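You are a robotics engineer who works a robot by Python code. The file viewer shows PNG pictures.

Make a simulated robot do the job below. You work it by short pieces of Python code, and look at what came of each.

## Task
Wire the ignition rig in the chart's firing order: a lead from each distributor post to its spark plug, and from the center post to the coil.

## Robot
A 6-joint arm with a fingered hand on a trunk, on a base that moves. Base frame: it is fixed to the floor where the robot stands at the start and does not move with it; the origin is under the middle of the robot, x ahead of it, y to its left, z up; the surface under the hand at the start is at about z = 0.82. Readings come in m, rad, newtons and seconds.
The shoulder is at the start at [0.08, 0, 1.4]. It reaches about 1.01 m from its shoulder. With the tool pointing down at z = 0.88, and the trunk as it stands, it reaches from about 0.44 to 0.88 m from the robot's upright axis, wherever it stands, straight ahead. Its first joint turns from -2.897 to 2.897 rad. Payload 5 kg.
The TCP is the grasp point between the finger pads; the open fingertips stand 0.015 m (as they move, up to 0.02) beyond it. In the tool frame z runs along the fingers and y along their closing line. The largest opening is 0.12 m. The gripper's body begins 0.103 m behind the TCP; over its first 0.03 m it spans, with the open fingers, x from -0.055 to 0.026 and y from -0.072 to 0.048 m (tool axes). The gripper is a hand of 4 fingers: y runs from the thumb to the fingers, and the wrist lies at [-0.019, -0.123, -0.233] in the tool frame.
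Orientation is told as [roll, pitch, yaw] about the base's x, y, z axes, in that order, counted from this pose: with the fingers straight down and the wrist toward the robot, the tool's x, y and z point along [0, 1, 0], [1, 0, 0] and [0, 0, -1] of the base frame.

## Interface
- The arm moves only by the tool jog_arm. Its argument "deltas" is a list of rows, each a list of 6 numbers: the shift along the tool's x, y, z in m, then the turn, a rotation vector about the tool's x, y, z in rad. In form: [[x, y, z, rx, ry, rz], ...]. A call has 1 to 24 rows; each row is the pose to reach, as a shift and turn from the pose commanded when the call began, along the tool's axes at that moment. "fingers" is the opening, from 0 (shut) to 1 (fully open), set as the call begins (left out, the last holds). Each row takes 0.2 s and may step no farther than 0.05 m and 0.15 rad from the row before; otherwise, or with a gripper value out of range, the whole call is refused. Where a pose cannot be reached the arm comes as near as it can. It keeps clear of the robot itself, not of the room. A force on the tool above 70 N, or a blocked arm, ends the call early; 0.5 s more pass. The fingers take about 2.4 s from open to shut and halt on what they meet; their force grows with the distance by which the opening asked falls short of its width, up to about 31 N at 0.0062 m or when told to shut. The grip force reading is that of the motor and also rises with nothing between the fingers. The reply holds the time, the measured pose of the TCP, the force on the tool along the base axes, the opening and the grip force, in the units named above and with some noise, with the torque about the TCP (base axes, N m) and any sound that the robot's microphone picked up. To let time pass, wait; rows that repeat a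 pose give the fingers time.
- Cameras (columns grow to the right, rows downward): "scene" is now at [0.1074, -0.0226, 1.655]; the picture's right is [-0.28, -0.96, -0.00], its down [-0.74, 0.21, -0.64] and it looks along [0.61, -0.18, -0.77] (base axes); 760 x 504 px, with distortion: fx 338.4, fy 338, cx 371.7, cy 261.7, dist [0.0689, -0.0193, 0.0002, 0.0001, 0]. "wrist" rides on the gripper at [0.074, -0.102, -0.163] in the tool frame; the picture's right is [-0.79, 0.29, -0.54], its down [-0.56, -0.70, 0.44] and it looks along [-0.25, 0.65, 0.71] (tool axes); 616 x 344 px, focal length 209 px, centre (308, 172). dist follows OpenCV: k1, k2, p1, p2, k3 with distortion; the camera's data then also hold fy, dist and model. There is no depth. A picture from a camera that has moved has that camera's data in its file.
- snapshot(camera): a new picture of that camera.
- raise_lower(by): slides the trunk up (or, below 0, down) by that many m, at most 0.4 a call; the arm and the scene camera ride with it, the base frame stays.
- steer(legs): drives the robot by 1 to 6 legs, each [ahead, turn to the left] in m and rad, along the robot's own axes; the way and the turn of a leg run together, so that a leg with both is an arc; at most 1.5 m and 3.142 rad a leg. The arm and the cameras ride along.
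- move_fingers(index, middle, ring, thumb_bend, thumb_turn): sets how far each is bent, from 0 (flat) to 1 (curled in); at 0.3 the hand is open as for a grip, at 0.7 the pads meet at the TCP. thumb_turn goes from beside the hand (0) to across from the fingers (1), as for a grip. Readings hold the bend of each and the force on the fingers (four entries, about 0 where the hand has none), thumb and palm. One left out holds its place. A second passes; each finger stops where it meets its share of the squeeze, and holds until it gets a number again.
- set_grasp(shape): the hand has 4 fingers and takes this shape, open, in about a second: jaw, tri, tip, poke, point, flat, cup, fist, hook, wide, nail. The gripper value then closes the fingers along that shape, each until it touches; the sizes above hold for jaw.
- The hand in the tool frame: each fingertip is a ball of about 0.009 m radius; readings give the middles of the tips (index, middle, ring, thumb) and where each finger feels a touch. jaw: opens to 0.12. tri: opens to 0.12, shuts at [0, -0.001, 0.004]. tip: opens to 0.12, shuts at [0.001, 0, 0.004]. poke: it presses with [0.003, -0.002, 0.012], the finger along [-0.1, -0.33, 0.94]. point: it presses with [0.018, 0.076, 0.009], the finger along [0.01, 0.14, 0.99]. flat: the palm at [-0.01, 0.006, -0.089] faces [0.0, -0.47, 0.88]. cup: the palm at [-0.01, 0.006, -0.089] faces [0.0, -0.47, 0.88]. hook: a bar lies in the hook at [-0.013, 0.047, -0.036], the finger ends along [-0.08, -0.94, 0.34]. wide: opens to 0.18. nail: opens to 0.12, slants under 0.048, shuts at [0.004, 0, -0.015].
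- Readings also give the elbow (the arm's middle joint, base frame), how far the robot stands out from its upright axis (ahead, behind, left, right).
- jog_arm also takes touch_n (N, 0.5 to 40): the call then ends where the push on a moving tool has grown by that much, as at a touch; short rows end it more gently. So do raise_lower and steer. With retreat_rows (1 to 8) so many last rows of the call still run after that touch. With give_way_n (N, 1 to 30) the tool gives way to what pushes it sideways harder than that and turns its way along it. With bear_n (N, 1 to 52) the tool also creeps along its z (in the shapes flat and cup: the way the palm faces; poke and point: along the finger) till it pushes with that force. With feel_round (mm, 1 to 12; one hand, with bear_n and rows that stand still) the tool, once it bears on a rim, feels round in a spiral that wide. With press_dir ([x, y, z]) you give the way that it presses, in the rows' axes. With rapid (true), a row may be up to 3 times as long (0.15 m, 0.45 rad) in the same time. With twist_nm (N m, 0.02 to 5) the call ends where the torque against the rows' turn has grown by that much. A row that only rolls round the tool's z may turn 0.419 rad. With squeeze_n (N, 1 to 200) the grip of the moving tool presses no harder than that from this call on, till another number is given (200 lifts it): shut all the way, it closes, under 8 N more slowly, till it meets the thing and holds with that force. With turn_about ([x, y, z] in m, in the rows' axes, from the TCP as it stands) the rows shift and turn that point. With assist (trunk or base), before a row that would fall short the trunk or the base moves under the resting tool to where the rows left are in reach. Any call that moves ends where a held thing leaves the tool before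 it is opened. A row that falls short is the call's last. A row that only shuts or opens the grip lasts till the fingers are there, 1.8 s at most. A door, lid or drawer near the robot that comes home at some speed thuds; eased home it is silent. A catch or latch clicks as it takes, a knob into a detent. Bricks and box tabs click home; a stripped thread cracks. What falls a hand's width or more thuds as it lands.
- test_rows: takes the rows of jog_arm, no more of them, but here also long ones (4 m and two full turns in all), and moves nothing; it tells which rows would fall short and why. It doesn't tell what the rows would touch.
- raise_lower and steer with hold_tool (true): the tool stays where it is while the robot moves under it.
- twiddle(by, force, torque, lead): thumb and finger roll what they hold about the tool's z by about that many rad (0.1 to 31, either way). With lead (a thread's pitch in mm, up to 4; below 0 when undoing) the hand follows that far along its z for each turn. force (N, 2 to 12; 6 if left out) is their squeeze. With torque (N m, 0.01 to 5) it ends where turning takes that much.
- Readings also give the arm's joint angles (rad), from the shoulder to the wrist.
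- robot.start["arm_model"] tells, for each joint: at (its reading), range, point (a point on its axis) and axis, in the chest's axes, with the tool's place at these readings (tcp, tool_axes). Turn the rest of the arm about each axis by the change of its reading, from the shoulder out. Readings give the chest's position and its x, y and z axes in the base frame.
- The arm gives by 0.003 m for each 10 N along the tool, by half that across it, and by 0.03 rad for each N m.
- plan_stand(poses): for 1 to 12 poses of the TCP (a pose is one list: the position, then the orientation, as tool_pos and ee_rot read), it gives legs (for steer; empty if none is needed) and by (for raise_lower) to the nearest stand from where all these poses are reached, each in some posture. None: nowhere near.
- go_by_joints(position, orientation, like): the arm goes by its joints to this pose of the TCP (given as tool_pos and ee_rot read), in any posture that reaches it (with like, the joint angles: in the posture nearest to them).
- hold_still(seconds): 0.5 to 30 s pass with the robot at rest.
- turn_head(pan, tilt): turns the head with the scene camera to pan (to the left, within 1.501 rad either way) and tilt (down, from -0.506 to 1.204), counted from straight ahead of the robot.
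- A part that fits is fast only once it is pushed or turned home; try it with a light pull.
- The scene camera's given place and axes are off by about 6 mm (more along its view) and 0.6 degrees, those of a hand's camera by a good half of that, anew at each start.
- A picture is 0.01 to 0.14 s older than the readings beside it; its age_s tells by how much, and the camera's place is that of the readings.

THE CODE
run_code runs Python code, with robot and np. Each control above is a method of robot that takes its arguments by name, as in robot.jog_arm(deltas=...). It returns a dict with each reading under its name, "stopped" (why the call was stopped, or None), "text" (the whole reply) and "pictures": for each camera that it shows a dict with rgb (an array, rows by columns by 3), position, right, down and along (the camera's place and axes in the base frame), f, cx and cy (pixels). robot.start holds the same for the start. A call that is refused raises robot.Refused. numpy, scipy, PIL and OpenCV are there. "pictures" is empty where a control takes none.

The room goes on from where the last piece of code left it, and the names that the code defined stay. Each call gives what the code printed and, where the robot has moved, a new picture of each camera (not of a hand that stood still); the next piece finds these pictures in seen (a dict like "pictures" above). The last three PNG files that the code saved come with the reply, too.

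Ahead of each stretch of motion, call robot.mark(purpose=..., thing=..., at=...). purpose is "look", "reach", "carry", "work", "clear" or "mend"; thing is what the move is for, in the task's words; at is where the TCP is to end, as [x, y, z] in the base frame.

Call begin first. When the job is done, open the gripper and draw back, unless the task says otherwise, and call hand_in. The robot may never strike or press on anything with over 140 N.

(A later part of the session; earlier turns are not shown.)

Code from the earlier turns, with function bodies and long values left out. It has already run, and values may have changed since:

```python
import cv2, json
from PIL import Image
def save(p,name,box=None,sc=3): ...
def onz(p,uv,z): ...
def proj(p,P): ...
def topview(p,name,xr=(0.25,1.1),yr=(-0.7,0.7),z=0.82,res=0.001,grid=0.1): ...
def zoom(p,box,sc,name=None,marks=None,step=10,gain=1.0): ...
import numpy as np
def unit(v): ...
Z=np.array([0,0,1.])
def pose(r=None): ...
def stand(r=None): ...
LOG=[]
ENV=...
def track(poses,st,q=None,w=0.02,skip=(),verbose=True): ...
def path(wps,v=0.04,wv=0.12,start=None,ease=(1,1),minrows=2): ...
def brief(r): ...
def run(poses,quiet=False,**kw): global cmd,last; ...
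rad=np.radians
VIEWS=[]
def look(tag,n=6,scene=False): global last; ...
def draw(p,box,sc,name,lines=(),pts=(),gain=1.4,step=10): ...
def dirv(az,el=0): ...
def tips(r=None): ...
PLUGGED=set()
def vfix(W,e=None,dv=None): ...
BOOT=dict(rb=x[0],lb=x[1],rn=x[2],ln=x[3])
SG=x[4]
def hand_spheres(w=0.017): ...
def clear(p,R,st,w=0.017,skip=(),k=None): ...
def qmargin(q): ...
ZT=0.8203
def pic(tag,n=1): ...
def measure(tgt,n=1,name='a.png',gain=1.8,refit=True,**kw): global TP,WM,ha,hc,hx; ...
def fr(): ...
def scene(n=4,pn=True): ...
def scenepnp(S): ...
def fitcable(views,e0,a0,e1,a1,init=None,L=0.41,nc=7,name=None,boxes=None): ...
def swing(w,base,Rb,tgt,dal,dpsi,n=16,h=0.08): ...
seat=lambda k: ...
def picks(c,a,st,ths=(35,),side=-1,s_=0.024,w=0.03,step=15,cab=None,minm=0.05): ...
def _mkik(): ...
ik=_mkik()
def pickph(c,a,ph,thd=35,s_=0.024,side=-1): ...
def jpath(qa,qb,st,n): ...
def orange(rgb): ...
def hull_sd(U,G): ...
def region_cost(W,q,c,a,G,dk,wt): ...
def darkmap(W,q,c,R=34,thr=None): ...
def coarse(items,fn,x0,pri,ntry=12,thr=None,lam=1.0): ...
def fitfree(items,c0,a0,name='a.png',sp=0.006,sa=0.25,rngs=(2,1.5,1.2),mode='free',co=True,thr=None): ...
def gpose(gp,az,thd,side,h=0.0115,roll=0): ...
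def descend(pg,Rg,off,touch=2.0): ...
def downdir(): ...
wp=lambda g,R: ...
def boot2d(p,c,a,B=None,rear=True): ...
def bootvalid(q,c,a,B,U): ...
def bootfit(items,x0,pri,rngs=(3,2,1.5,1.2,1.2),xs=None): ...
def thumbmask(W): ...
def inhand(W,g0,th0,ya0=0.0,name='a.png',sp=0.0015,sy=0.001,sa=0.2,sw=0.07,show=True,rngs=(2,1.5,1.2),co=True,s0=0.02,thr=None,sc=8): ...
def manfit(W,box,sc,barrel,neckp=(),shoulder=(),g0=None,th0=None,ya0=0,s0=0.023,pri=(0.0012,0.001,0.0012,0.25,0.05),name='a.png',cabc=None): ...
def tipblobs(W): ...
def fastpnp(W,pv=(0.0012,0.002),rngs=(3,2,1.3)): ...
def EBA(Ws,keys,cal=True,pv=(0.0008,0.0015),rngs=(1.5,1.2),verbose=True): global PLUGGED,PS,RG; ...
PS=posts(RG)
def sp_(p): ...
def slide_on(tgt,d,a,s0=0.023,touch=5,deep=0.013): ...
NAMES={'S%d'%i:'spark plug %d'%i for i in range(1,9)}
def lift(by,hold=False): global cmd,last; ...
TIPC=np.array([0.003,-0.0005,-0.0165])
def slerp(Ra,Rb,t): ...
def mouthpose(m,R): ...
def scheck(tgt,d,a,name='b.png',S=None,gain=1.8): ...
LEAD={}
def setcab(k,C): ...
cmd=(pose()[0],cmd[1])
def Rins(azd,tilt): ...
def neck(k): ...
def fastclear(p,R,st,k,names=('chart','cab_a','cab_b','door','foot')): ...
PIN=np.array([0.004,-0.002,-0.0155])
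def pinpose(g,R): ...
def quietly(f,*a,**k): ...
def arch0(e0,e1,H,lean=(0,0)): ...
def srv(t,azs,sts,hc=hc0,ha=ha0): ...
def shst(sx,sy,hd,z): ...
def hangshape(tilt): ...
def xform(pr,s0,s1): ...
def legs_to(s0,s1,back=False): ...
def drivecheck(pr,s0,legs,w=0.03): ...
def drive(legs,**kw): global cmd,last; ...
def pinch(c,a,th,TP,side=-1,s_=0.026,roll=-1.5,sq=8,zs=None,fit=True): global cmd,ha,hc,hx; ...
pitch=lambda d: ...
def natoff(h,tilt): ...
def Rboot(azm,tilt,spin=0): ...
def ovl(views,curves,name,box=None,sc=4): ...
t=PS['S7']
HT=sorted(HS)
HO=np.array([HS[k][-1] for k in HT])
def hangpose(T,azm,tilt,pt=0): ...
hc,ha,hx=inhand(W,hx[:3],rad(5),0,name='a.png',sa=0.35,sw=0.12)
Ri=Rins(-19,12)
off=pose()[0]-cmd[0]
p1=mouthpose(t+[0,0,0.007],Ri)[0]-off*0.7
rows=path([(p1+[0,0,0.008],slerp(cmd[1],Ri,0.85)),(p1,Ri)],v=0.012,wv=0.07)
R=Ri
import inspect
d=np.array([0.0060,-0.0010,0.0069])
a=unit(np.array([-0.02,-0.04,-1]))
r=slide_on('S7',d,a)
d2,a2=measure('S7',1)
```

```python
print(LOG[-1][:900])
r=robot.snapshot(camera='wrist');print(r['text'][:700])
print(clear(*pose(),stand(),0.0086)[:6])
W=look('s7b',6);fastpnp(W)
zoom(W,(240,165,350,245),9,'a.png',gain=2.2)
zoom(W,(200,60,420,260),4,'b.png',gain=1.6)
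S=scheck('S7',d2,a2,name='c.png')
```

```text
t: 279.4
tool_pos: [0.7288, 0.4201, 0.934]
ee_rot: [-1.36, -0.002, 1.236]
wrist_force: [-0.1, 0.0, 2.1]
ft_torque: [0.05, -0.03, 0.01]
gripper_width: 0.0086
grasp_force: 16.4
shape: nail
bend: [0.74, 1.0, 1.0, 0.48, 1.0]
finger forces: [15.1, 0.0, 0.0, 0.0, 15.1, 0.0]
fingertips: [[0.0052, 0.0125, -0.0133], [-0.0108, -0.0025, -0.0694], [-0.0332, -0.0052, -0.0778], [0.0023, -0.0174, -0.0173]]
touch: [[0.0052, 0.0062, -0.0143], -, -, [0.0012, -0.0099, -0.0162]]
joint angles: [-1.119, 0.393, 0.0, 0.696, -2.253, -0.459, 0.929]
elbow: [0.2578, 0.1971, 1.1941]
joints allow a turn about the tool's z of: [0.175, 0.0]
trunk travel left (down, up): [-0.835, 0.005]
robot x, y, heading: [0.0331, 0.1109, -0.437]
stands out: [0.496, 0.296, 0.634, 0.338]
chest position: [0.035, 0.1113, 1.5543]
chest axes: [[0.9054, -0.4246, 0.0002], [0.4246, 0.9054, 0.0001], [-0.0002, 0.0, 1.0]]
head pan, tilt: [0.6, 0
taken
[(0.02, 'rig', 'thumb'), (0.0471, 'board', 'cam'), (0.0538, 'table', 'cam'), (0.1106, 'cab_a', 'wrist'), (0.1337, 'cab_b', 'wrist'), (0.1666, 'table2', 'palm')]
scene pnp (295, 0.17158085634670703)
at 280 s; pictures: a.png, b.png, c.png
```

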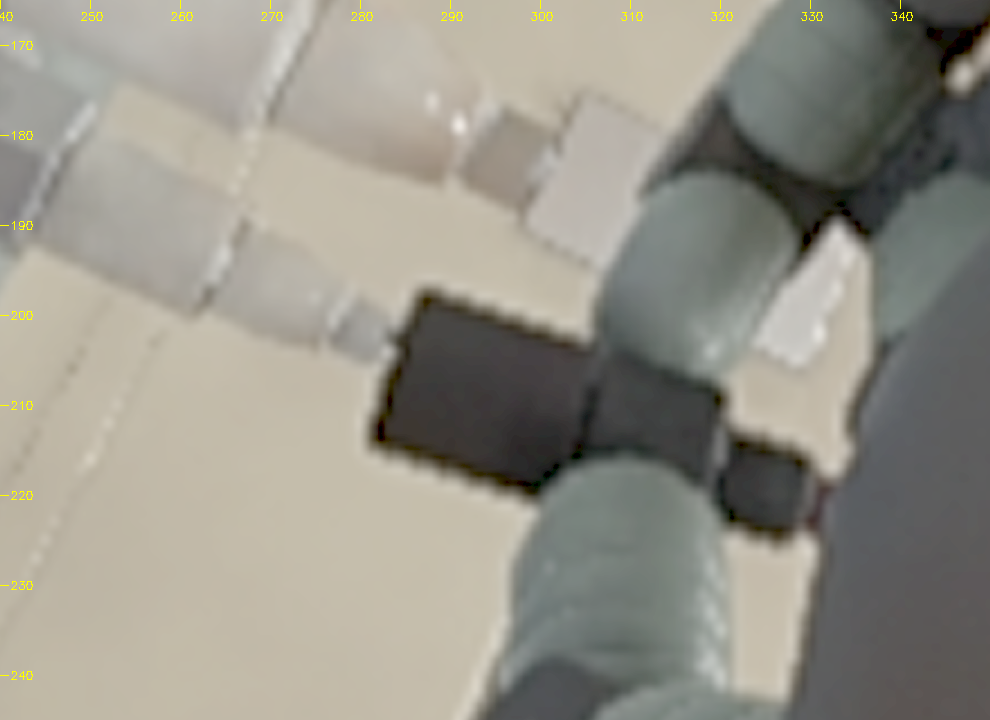

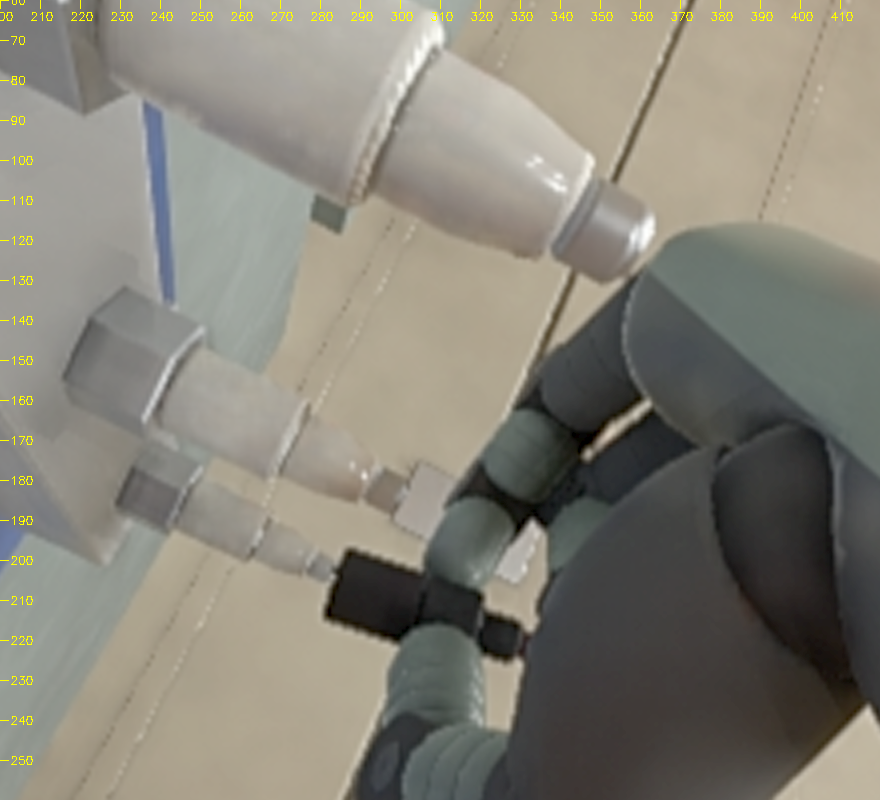

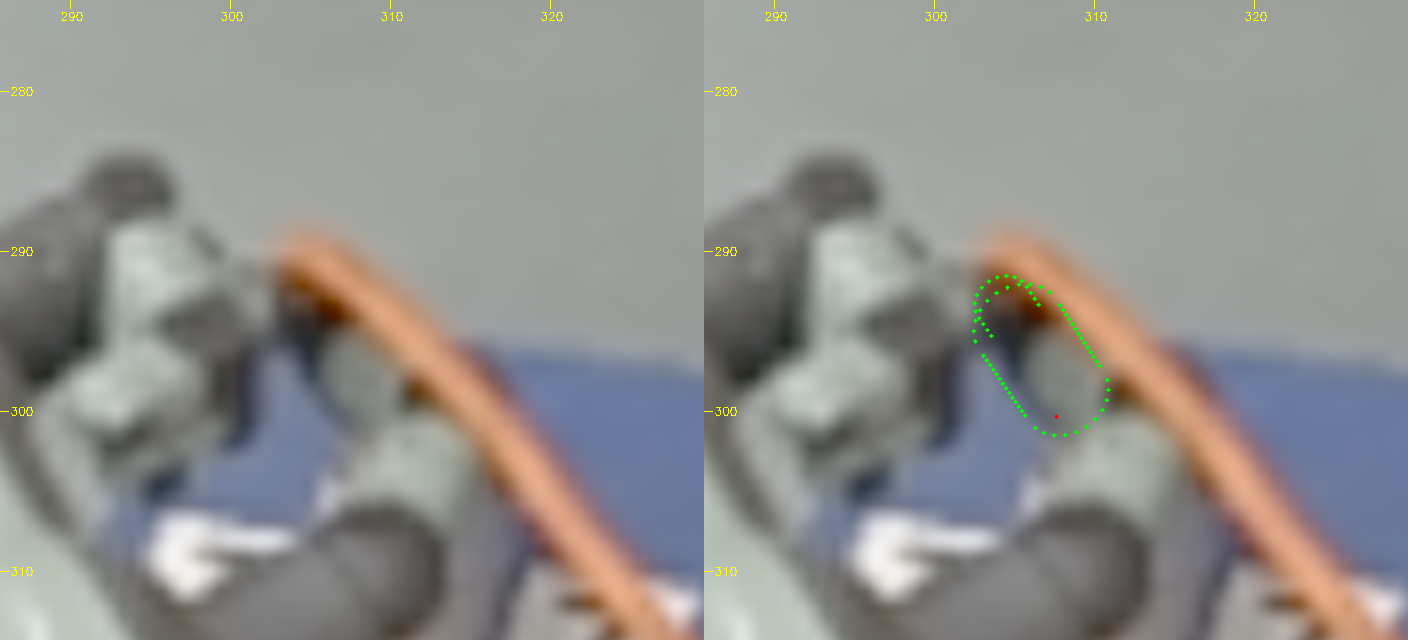

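```python
print(BOOT,SG)
print([(i,v['tag']) for i,v in list(enumerate(VIEWS))[-6:]])
def rect(W,t,half=(0.016,0.03),z=(-0.02,0.055),res=0.00008,gain=2.2):
    q=vfix(W);los=t-q['position'];u=unit(np.cross(los,Z))
    us=np.arange(-half[0],half[0],res);zs=np.arange(z[1],z[0],-res)
    U,Zz=np.meshgrid(us,zs);P=t+U.reshape(-1,1)*u+Zz.reshape(-1,1)*Z
    uv=proj(q,P).astype(np.float32)
    im=cv2.remap(W['rgb'],uv[:,0].reshape(U.shape),uv[:,1].reshape(U.shape),cv2.INTER_CUBIC)
    im=np.ascontiguousarray((255*(im/255.)**(1/gain)).astype(np.uint8))
    for k in range(int(z[0]*1000),int(z[1]*1000),5):
        r_=int((z[1]-k/1000)/res);cv2.line(im,(0,r_),(12,r_),(255,255,0),1);cv2.putText(im,str(k),(14,r_+4),0,0.4,(255,0,0),1)
    c=int(half[0]/res);r0=int(z[1]/res)
    cv2.line(im,(c,0),(c,14),(255,0,255),1);cv2.line(im,(c,im.shape[0]-14),(c,im.shape[0]),(255,0,255),1);cv2.drawMarker(im,(c,r0),(255,0,0),cv2.MARKER_CROSS,7,1)
    return im
Wa=[v for v in VIEWS if v['tag']=='mS7'][-2]
Image.fromarray(np.hstack([rect(Wa,PS['S7']),rect(W,PS['S7'])])).save('a.png')
```

```text
{'rb': np.float64(0.008718879499080399), 'lb': np.float64(0.0322252662199619), 'rn': np.float64(0.005381422176993495), 'ln': np.float64(0.01011969731544572)} 0.019387803031588352
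[(86, 'c65'), (87, 'c66'), (88, 'mS7'), (89, 'mS7'), (90, 'mS7'), (91, 's7b')]
at 280 s; pictures: a.png
```

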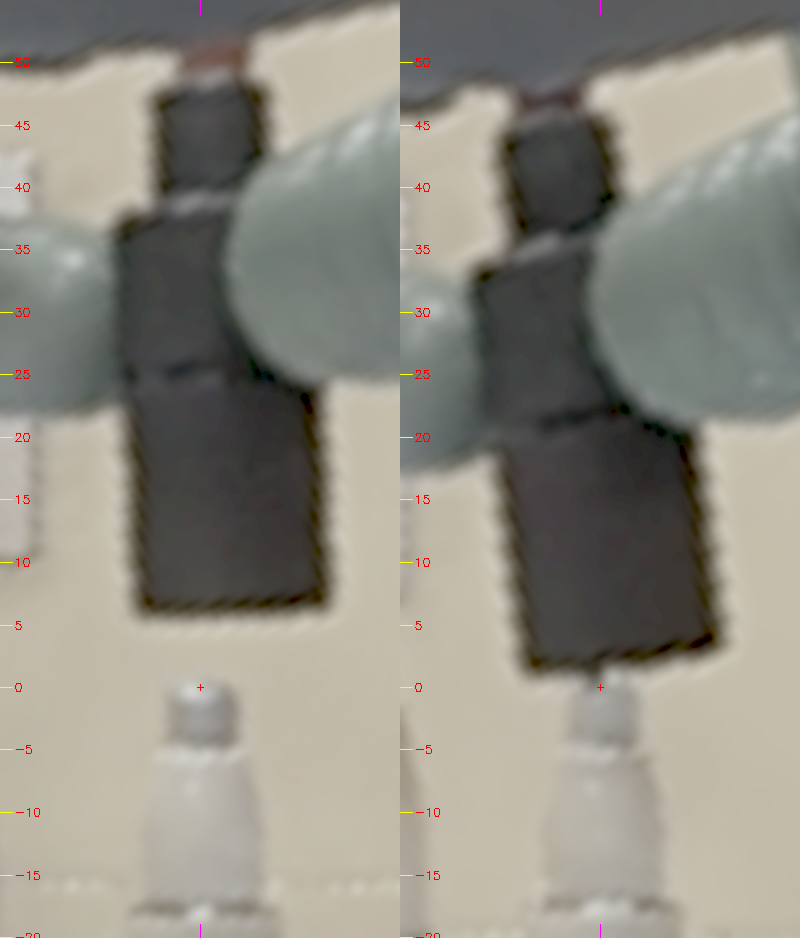

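```python
los=unit((PS['S7']-vfix(W)['position'])*[1,1,0]);lat=np.cross(los,Z)
dnow=lat*0.0019+los*0.0022+Z*0.002
R1=Rins(-19,21.5)
m_cmd=cmd[0]+cmd[1]@hc
pn=mouthpose(m_cmd-dnow+Z*0.004,R1)
mid=mouthpose(m_cmd+Z*0.002,slerp(cmd[1],R1,0.15))
rows=[mid]+[mouthpose(m_cmd+Z*0.002+(-dnow*[1,1,0])*t,slerp(cmd[1],R1,t)) for t in(0.6,1.0)]
t=track(rows+[(pn[0]-[0,0,0.022],R1)],stand(),w=0.0086)
robot.mark(purpose="mend",thing="lead boot over plug 7",at=list(map(float,pn[0])))
r=run(rows)
d,a=measure('S7',3)
Image.fromarray(rect(WM,PS['S7'])).save('b.png')
```

```text
rows 4 joint margin 0.62 (2, 1) max dq 0.33 end q [-1.09  0.39  0.    0.74 -1.96 -0.32  0.73] 
 clear [(0.0024, 'rig', 'ttip', 3), (0.0535, 'board', 'cam', 0), (0.0602, 'table', 'cam', 0), (0.0986, 'cab_a', 'wrist', 2), (0.1219, 'cab_b', 'wrist', 2), (0.1672, 'table2', 'palm', 0)]
t 281.0 stop None pos [0.7296 0.4203 0.9354] err [-0.7  0.2  1.2] [-0.    -0.    -0.006] F [0.3, -0.3, -0.2] w 0.0085 gf 15.5
   {'touch': [[0.0054, 0.0063, -0.0135], None, None, [0.0032, -0.0092, -0.0157]], "joints allow a turn about the tool's z of": [0.0, 0.0]}
inhand pt [  9.8  -2.8 -10.8] th 26.5 yaw -0.8 sd [0.23 0.36 0.58] [1.6 1. ] mouth [27.7 -3.  -1.9] n 45 4 rms 0.31
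pnp 95 0.27 true-cmd [-0.   0.7  3.3] | mouth-tip mm [2.4 0.2 5.1] axis [ 0.08 -0.04 -1.  ] tilt 5.0
at 281 s; pictures: scene, wrist, a.png, b.png
```

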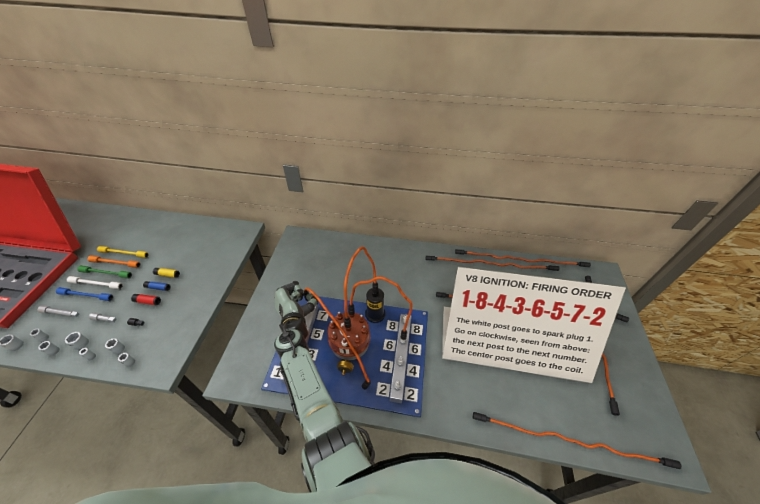

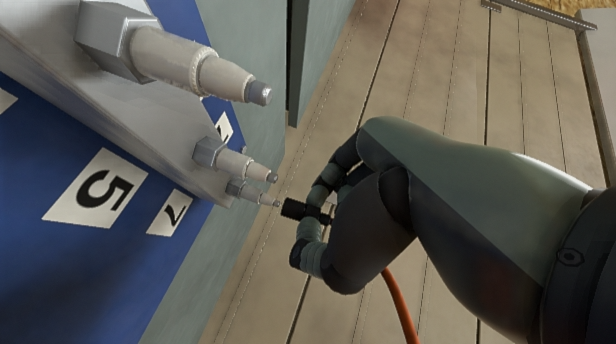

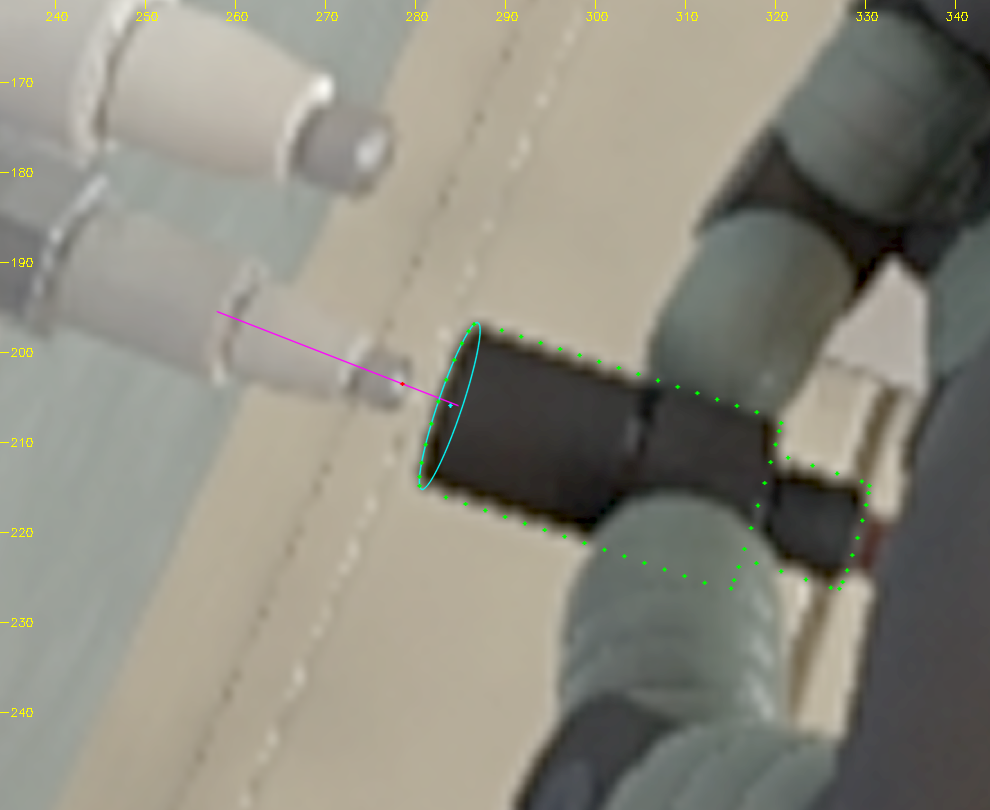

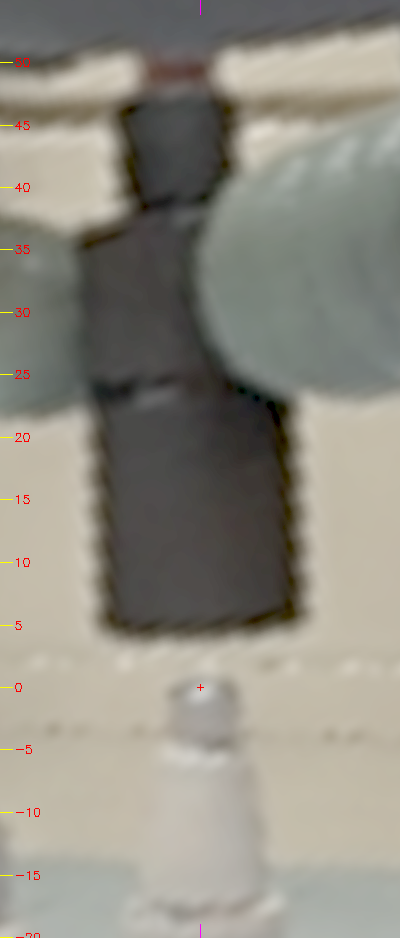

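```python
def slide2(tgt,d,a,s0=0.023,touch=3,deep=0.012):
    p0,Rk=cmd;b=p0-d;lean=np.r_[a[:2],0]*s0
    robot.mark(purpose="work",thing="lead boot onto "+NAMES[tgt],at=list(map(float,b-[0,0,0.018])))
    zs=[z for z in(0.016,0.011,0.007,0.004) if z<d[2]-0.002]+[0.0015,-0.0005,-0.0025,-0.005,-0.008,-deep]
    rows=[(b+[0,0,z]+lean*np.clip((-z-0.004)/0.008,0,1),Rk) for z in zs]
    r=run(rows,touch_n=touch);return r
d=np.array([0.001,0.0,0.0050]);pb=cmd[0]-d
r=slide2('S7',d,unit(np.array([0.05,-0.03,-1])))
print((cmd[0]-pb)*1000)
d2,a2=measure('S7',1,name=None)
Image.fromarray(rect(WM,PS['S7'])).save('b.png')
```

```text
t 283.0 stop stopped in row 6: the force on the tool changed by as much as was asked; the commanded pose now lies on the row's line, as far along as the tool got pos [0.7285 0.4194 0.9233] err [0. 0. 0.] [-0.    -0.    -0.006] F [-1.7, -0.3, -1.7] w 0.0086 gf 16.1
   {'touch': [[0.0043, 0.0058, -0.0154], None, None, [0.0023, -0.0098, -0.0163]], "joints allow a turn about the tool's z of": [0.0, 0.0], 'stopped in row 6': "the force on the tool changed by as much as was asked; the commanded pose now lies on the row's line, as far along as the tool got"}
[-0.8219 -0.7228 -5.8913]
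inhand pt [ 10.   -2.7 -10.6] th 22.9 yaw -2.0 sd [0.25 0.35 0.54] [1.4 0.8] mouth [28.5 -3.4 -2.8] n 43 4 rms 0.19
pnp 91 0.32 true-cmd [0.5 1.  1. ] | mouth-tip mm [-0.1 -0.2 -8.4] axis [ 0.01 -0.04 -1.  ] tilt 2.5
at 283 s; pictures: scene, wrist, b.png
```

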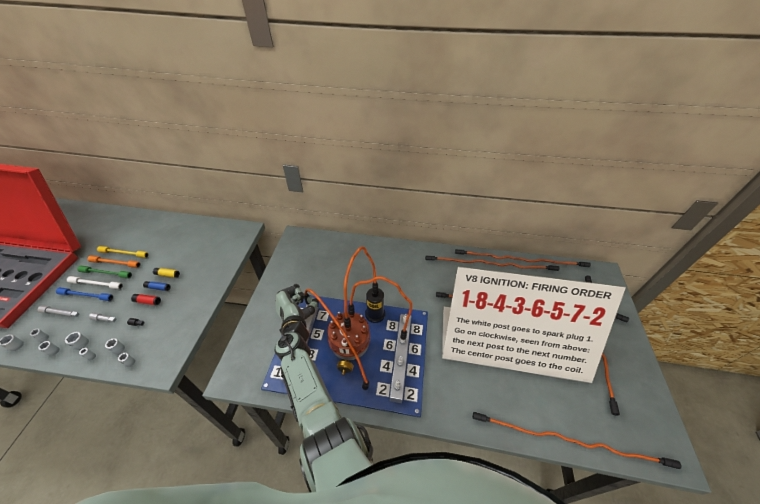

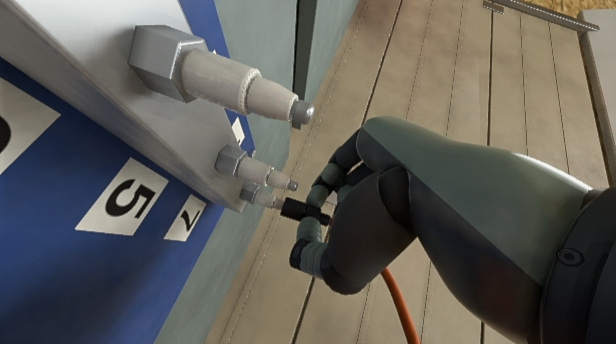

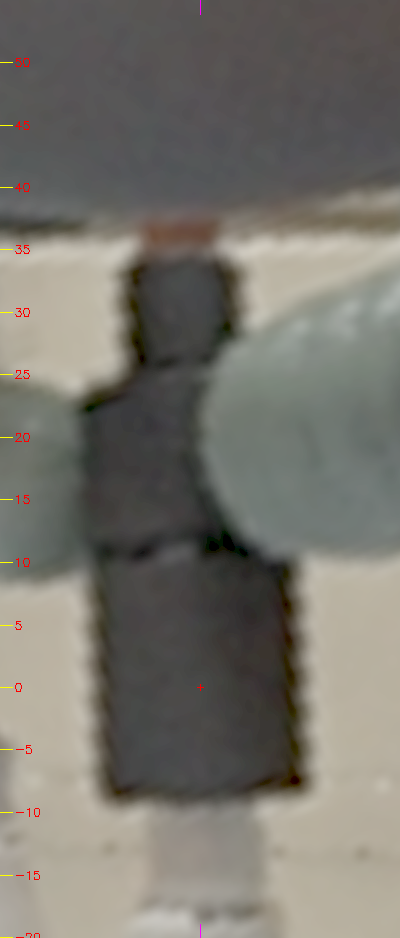

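```python
p0,Rk=cmd
sh=lat*0.0012+los*0.0008
robot.mark(purpose="work",thing="push the boot home on spark plug 7",at=list(map(float,p0+sh-[0,0,0.012])))
rows=[(p0+sh*min(1,z/0.004)-[0,0,z],Rk) for z in(0.003,0.006,0.009,0.012,0.015)]
r=run(rows,touch_n=17,squeeze_n=20);fr()
print([l for l in r['text'].split('\n') if 'heard' in l])
d2,a2=measure('S7',1,name=None)
Image.fromarray(rect(WM,PS['S7'],z=(-0.035,0.04))).save('b.png')
```

```text
t 284.7 stop None pos [0.7318 0.4198 0.9139] err [2.3 1.4 5.6] [ 0.002 -0.002 -0.006] F [-3.4, -0.5, 11.5] w 0.0093 gf 20.0
   {'touch': [[0.0056, 0.0064, -0.0152], None, None, [0.0023, -0.0097, -0.0158]], "joints allow a turn about the tool's z of": [0.0, 0.0], 'heard': 'snap'}
  fingers [18.6, 0.1, 0.0, 0.0, 21.8, 0.1] [0.0062, 0.0127, -0.0153] [0.001, -0.0168, -0.0167] [[0.0056, 0.0064, -0.0152], None, None, [0.0023, -0.0097, -0.0158]]
['heard: snap']
inhand pt [  9.3  -3.  -12.2] th 39.6 yaw 3.3 sd [0.25 0.41 0.64] [1.6 1. ] mouth [24.7 -1.8  0.5] n 40 1 rms 0.21
pnp 82 0.19 true-cmd [2.1 3.1 7.3] | mouth-tip mm [  7.5   0.9 -15. ] axis [ 0.32 -0.05 -0.95] tilt 18.6
at 285 s; pictures: scene, wrist, b.png
```

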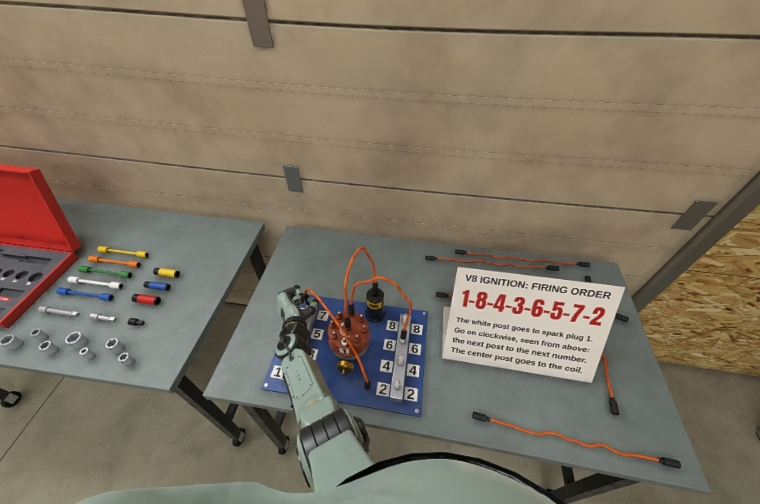

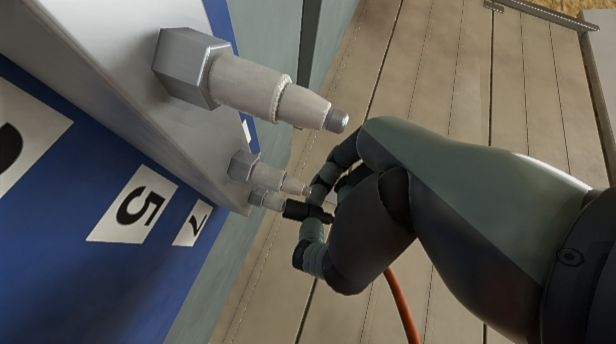

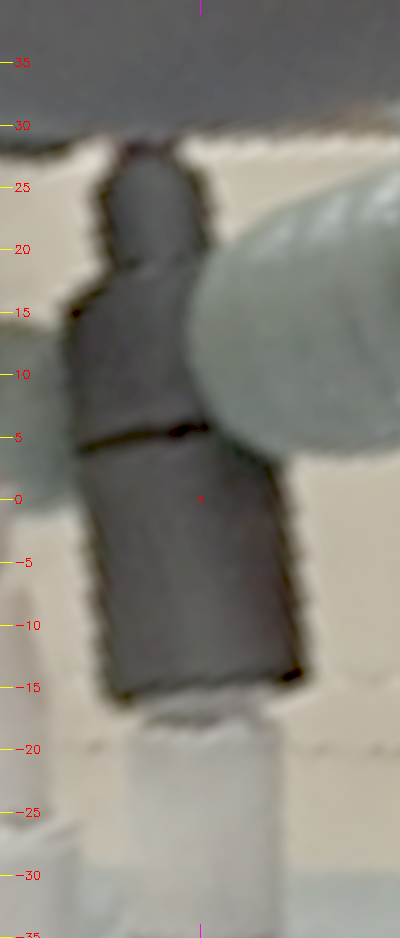

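```python
PLUGGED.add('S7')
p0,Rk=cmd;zt=Rk[:,2]
pu=p0+[0,0,0.0065]-lat*0.0005
end=pu-zt*0.045+[0,0,0.012]
robot.mark(purpose="clear",thing="lead boot on spark plug 7",at=list(map(float,end)))
r=run([(pu,Rk)]*3,fingers=0.21);fr()
r=run(path([(pu-zt*0.02+[0,0,0.002],Rk),(end,Rk)],v=0.02))
W=pic('s7done',3);fastpnp(W)
Image.fromarray(rect(W,PS['S7'],z=(-0.035,0.05))).save('b.png')
print(HT,HO,PIN,TIPC,LEAD, ENV.keys())
```

```text
t 286.1 stop None pos [0.7299 0.4183 0.9155] err [ 0.5 -0.6  0.7] [ 0.001  0.001 -0.007] F [0.3, 0.8, 0.7] w 0.0288 gf 0.0
   {'mean force': [-0.61, -0.03, -0.07], "joints allow a turn about the tool's z of": [0.0, 0.0]}
  fingers [0.1, 0.1, 0.0, 0.0, 0.0, 0.1] [0.004, 0.0217, -0.0152] [0.0017, -0.0255, -0.015] None
t 287.5 stop None pos [0.6886 0.4311 0.942 ] err [-1.2 -1.4 -1.3] [-0.     0.002 -0.005] F [0.3, 0.6, 0.1] w 0.0272 gf 0.0
   {"joints allow a turn about the tool's z of": [0.0, 0.0]}
[0, 20, 45, 70, 90, 120, 150] [[ 0.205  -0.2614]
 [ 0.2028 -0.2974]
 [ 0.192  -0.3412]
 [ 0.1722 -0.3822]
 [ 0.1499 -0.4115]
 [ 0.1072 -0.4472]
 [ 0.0559 -0.4701]] [ 0.004  -0.002  -0.0155] [ 0.003  -0.0005 -0.0165] {'F': (array([0.8956, 0.3139, 0.829 ]), array([-0.01,  1.  ,  0.  ])), 'G': (array([1.0044, 0.25  , 0.829 ]), array([-0.0211,  0.9998,  0.    ])), 'H': (array([1.0285, 0.057 , 0.829 ]), array([-0.0889,  0.996 ,  0.    ])), 'I': (array([ 1.0839, -0.0533,  0.829 ]), array([-0.0079,  1.    ,  0.    ])), 'E': (array([0.8658, 0.011 , 0.829 ]), array([-0.0034,  1.    ,  0.    ]))} dict_keys(['table', 'chart', 'foot', 'door', 'table2', 'rig', 'board', 'cab_b', 'cab_a'])
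at 288 s; pictures: scene, wrist, b.png
```

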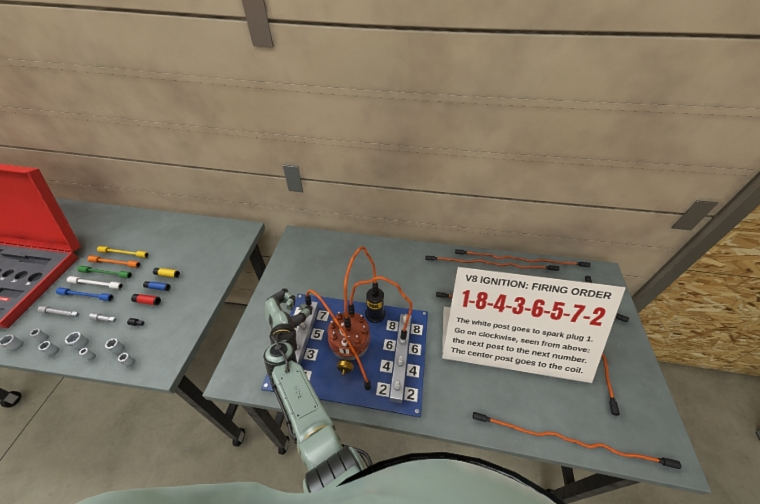

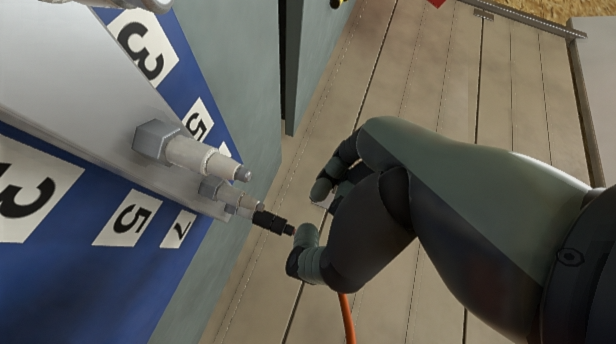

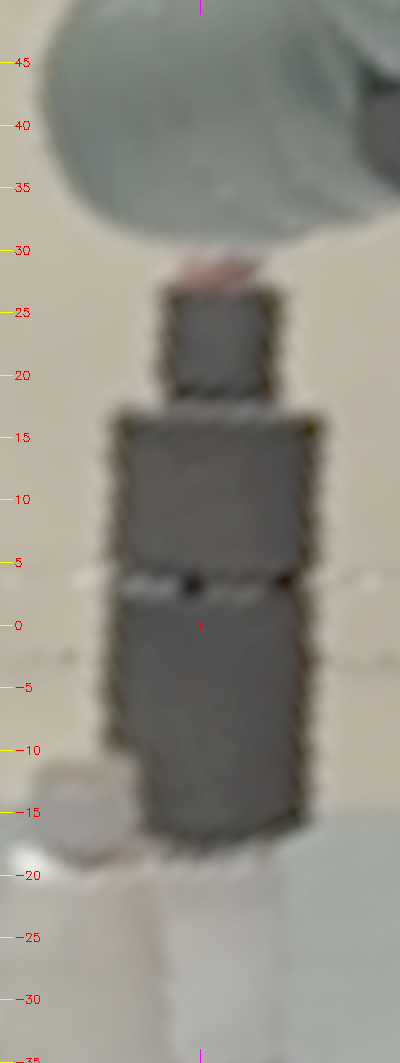

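```python
S=scene(6);print(scenepnp(S))
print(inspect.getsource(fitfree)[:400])
ZS=ZT
cA,aA=fitfree([S],np.array([0.472,-0.105,0.829]),np.array([0,1.,0]),mode='flat',name='a.png')
LEAD['A']=(cA,aA)
zoom(S,(250,220,460,430),5,'b.png',step=20)
st=stand();print(st)
for zt_ in(1.554,1.52,1.49,1.46):
    pg,Rg=gpose(cA-aA*0.026,np.arctan2(aA[1],aA[0]),21,-1,h=0.0105)
    k=ik(pg,Rg,st[:3]+(zt_,));print(zt_,[(np.round(x[0],2),round(qmargin(x[0]),2)) for x in k])
```

```text
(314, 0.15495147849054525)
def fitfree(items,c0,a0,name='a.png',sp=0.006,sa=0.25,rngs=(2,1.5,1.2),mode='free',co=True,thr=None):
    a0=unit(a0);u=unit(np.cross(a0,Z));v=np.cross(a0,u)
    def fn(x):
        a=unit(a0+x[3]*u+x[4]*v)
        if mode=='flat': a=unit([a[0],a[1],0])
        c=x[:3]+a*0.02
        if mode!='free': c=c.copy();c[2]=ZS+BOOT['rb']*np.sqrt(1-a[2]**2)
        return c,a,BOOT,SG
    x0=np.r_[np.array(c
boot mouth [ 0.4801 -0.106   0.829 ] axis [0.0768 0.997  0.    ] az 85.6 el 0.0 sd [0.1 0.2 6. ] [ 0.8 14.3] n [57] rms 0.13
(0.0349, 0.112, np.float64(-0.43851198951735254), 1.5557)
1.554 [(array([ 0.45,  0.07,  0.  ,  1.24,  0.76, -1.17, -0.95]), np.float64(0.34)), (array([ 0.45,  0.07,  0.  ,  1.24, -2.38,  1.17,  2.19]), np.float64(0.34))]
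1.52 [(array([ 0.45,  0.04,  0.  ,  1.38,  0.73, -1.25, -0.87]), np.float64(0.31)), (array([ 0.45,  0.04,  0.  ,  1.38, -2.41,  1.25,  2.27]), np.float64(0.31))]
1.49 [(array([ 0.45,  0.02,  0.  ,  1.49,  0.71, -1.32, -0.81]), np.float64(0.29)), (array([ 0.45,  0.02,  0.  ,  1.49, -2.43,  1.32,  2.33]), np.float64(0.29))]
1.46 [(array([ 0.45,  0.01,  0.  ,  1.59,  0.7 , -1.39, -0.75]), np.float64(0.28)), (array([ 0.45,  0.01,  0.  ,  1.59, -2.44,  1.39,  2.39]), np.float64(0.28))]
at 288 s; pictures: a.png, b.png
```

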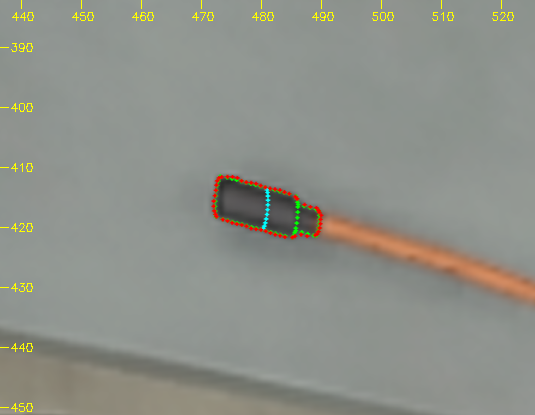

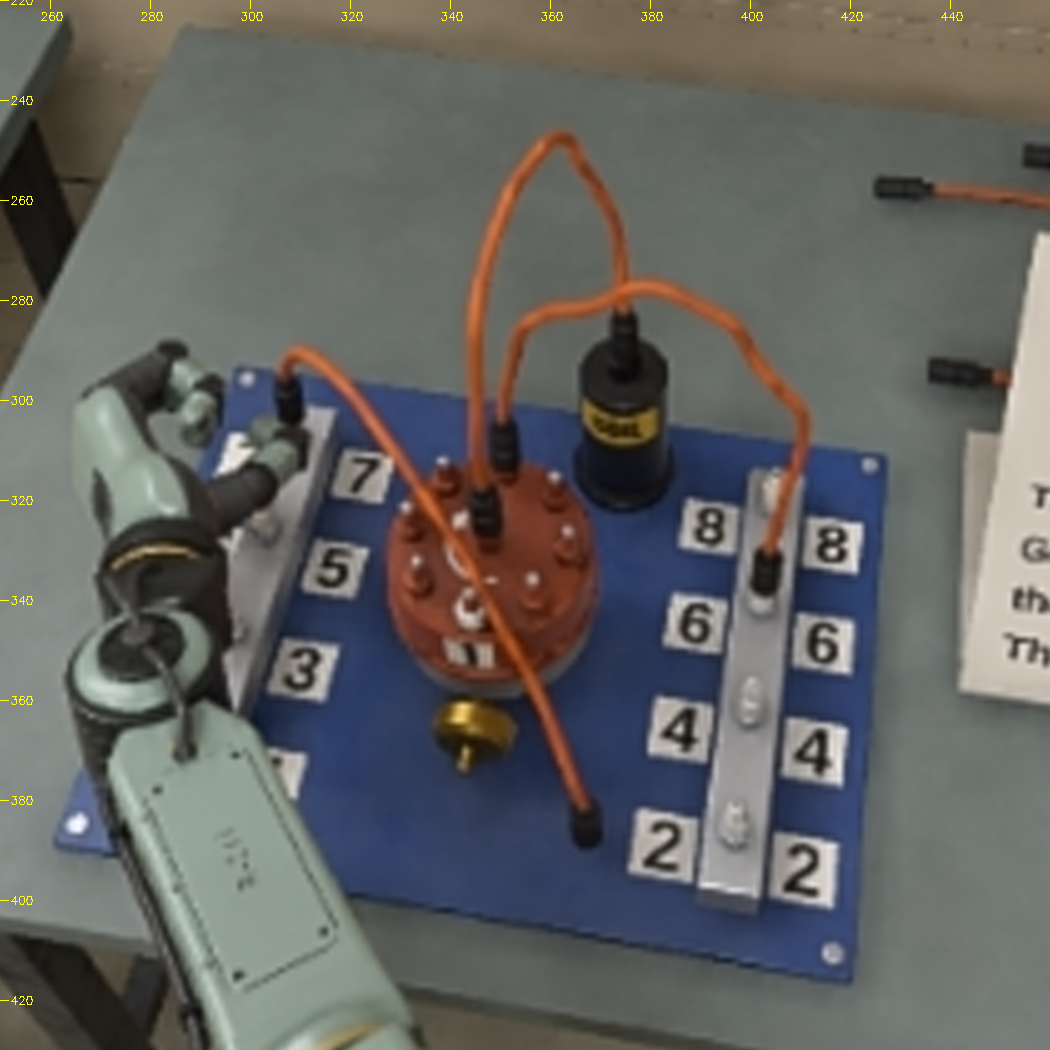

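```python
ZS=0.828
g0=onz(vfix(S),np.array([[367,387.]]),0.8367)[0] if True else None
print(g0)
cG,aG=fitfree([S],g0,dirv(rad(-170),rad(-20)) if True else None,mode='rest',name='a.png',sa=0.5)
ZS=ZT
e0=neck('S7');e1=cG-aG*0.0423
init=np.array([e0+[-0.01,-0.01,0.05],[0.68,0.39,1.02],[0.64,0.35,1.03],[0.60,0.30,1.01],[0.565,0.255,0.98],[0.54,0.225,0.93],e1+[0.01,0.015,0.04]])
CG=fitcable([S],e0,-Z,e1,unit(e1-init[-1]),init=init,name='b.png')
print(np.round(CG[::6],3))
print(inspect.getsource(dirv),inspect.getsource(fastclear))
```

```text
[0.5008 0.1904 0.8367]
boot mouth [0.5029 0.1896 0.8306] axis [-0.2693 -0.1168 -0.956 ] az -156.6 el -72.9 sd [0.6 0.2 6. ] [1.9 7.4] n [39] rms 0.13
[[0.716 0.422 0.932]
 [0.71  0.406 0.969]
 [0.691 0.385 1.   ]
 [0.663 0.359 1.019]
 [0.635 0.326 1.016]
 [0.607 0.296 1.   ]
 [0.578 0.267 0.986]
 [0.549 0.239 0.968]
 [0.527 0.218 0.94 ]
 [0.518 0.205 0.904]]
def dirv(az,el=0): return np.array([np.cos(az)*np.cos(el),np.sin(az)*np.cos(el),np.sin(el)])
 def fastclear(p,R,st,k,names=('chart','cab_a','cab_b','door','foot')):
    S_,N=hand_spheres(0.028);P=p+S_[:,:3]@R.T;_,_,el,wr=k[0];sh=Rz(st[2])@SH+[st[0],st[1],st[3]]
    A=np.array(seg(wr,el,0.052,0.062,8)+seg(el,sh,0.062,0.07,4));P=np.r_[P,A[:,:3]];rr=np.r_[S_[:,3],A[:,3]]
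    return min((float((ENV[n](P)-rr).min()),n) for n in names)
at 288 s; pictures: a.png, b.png
```

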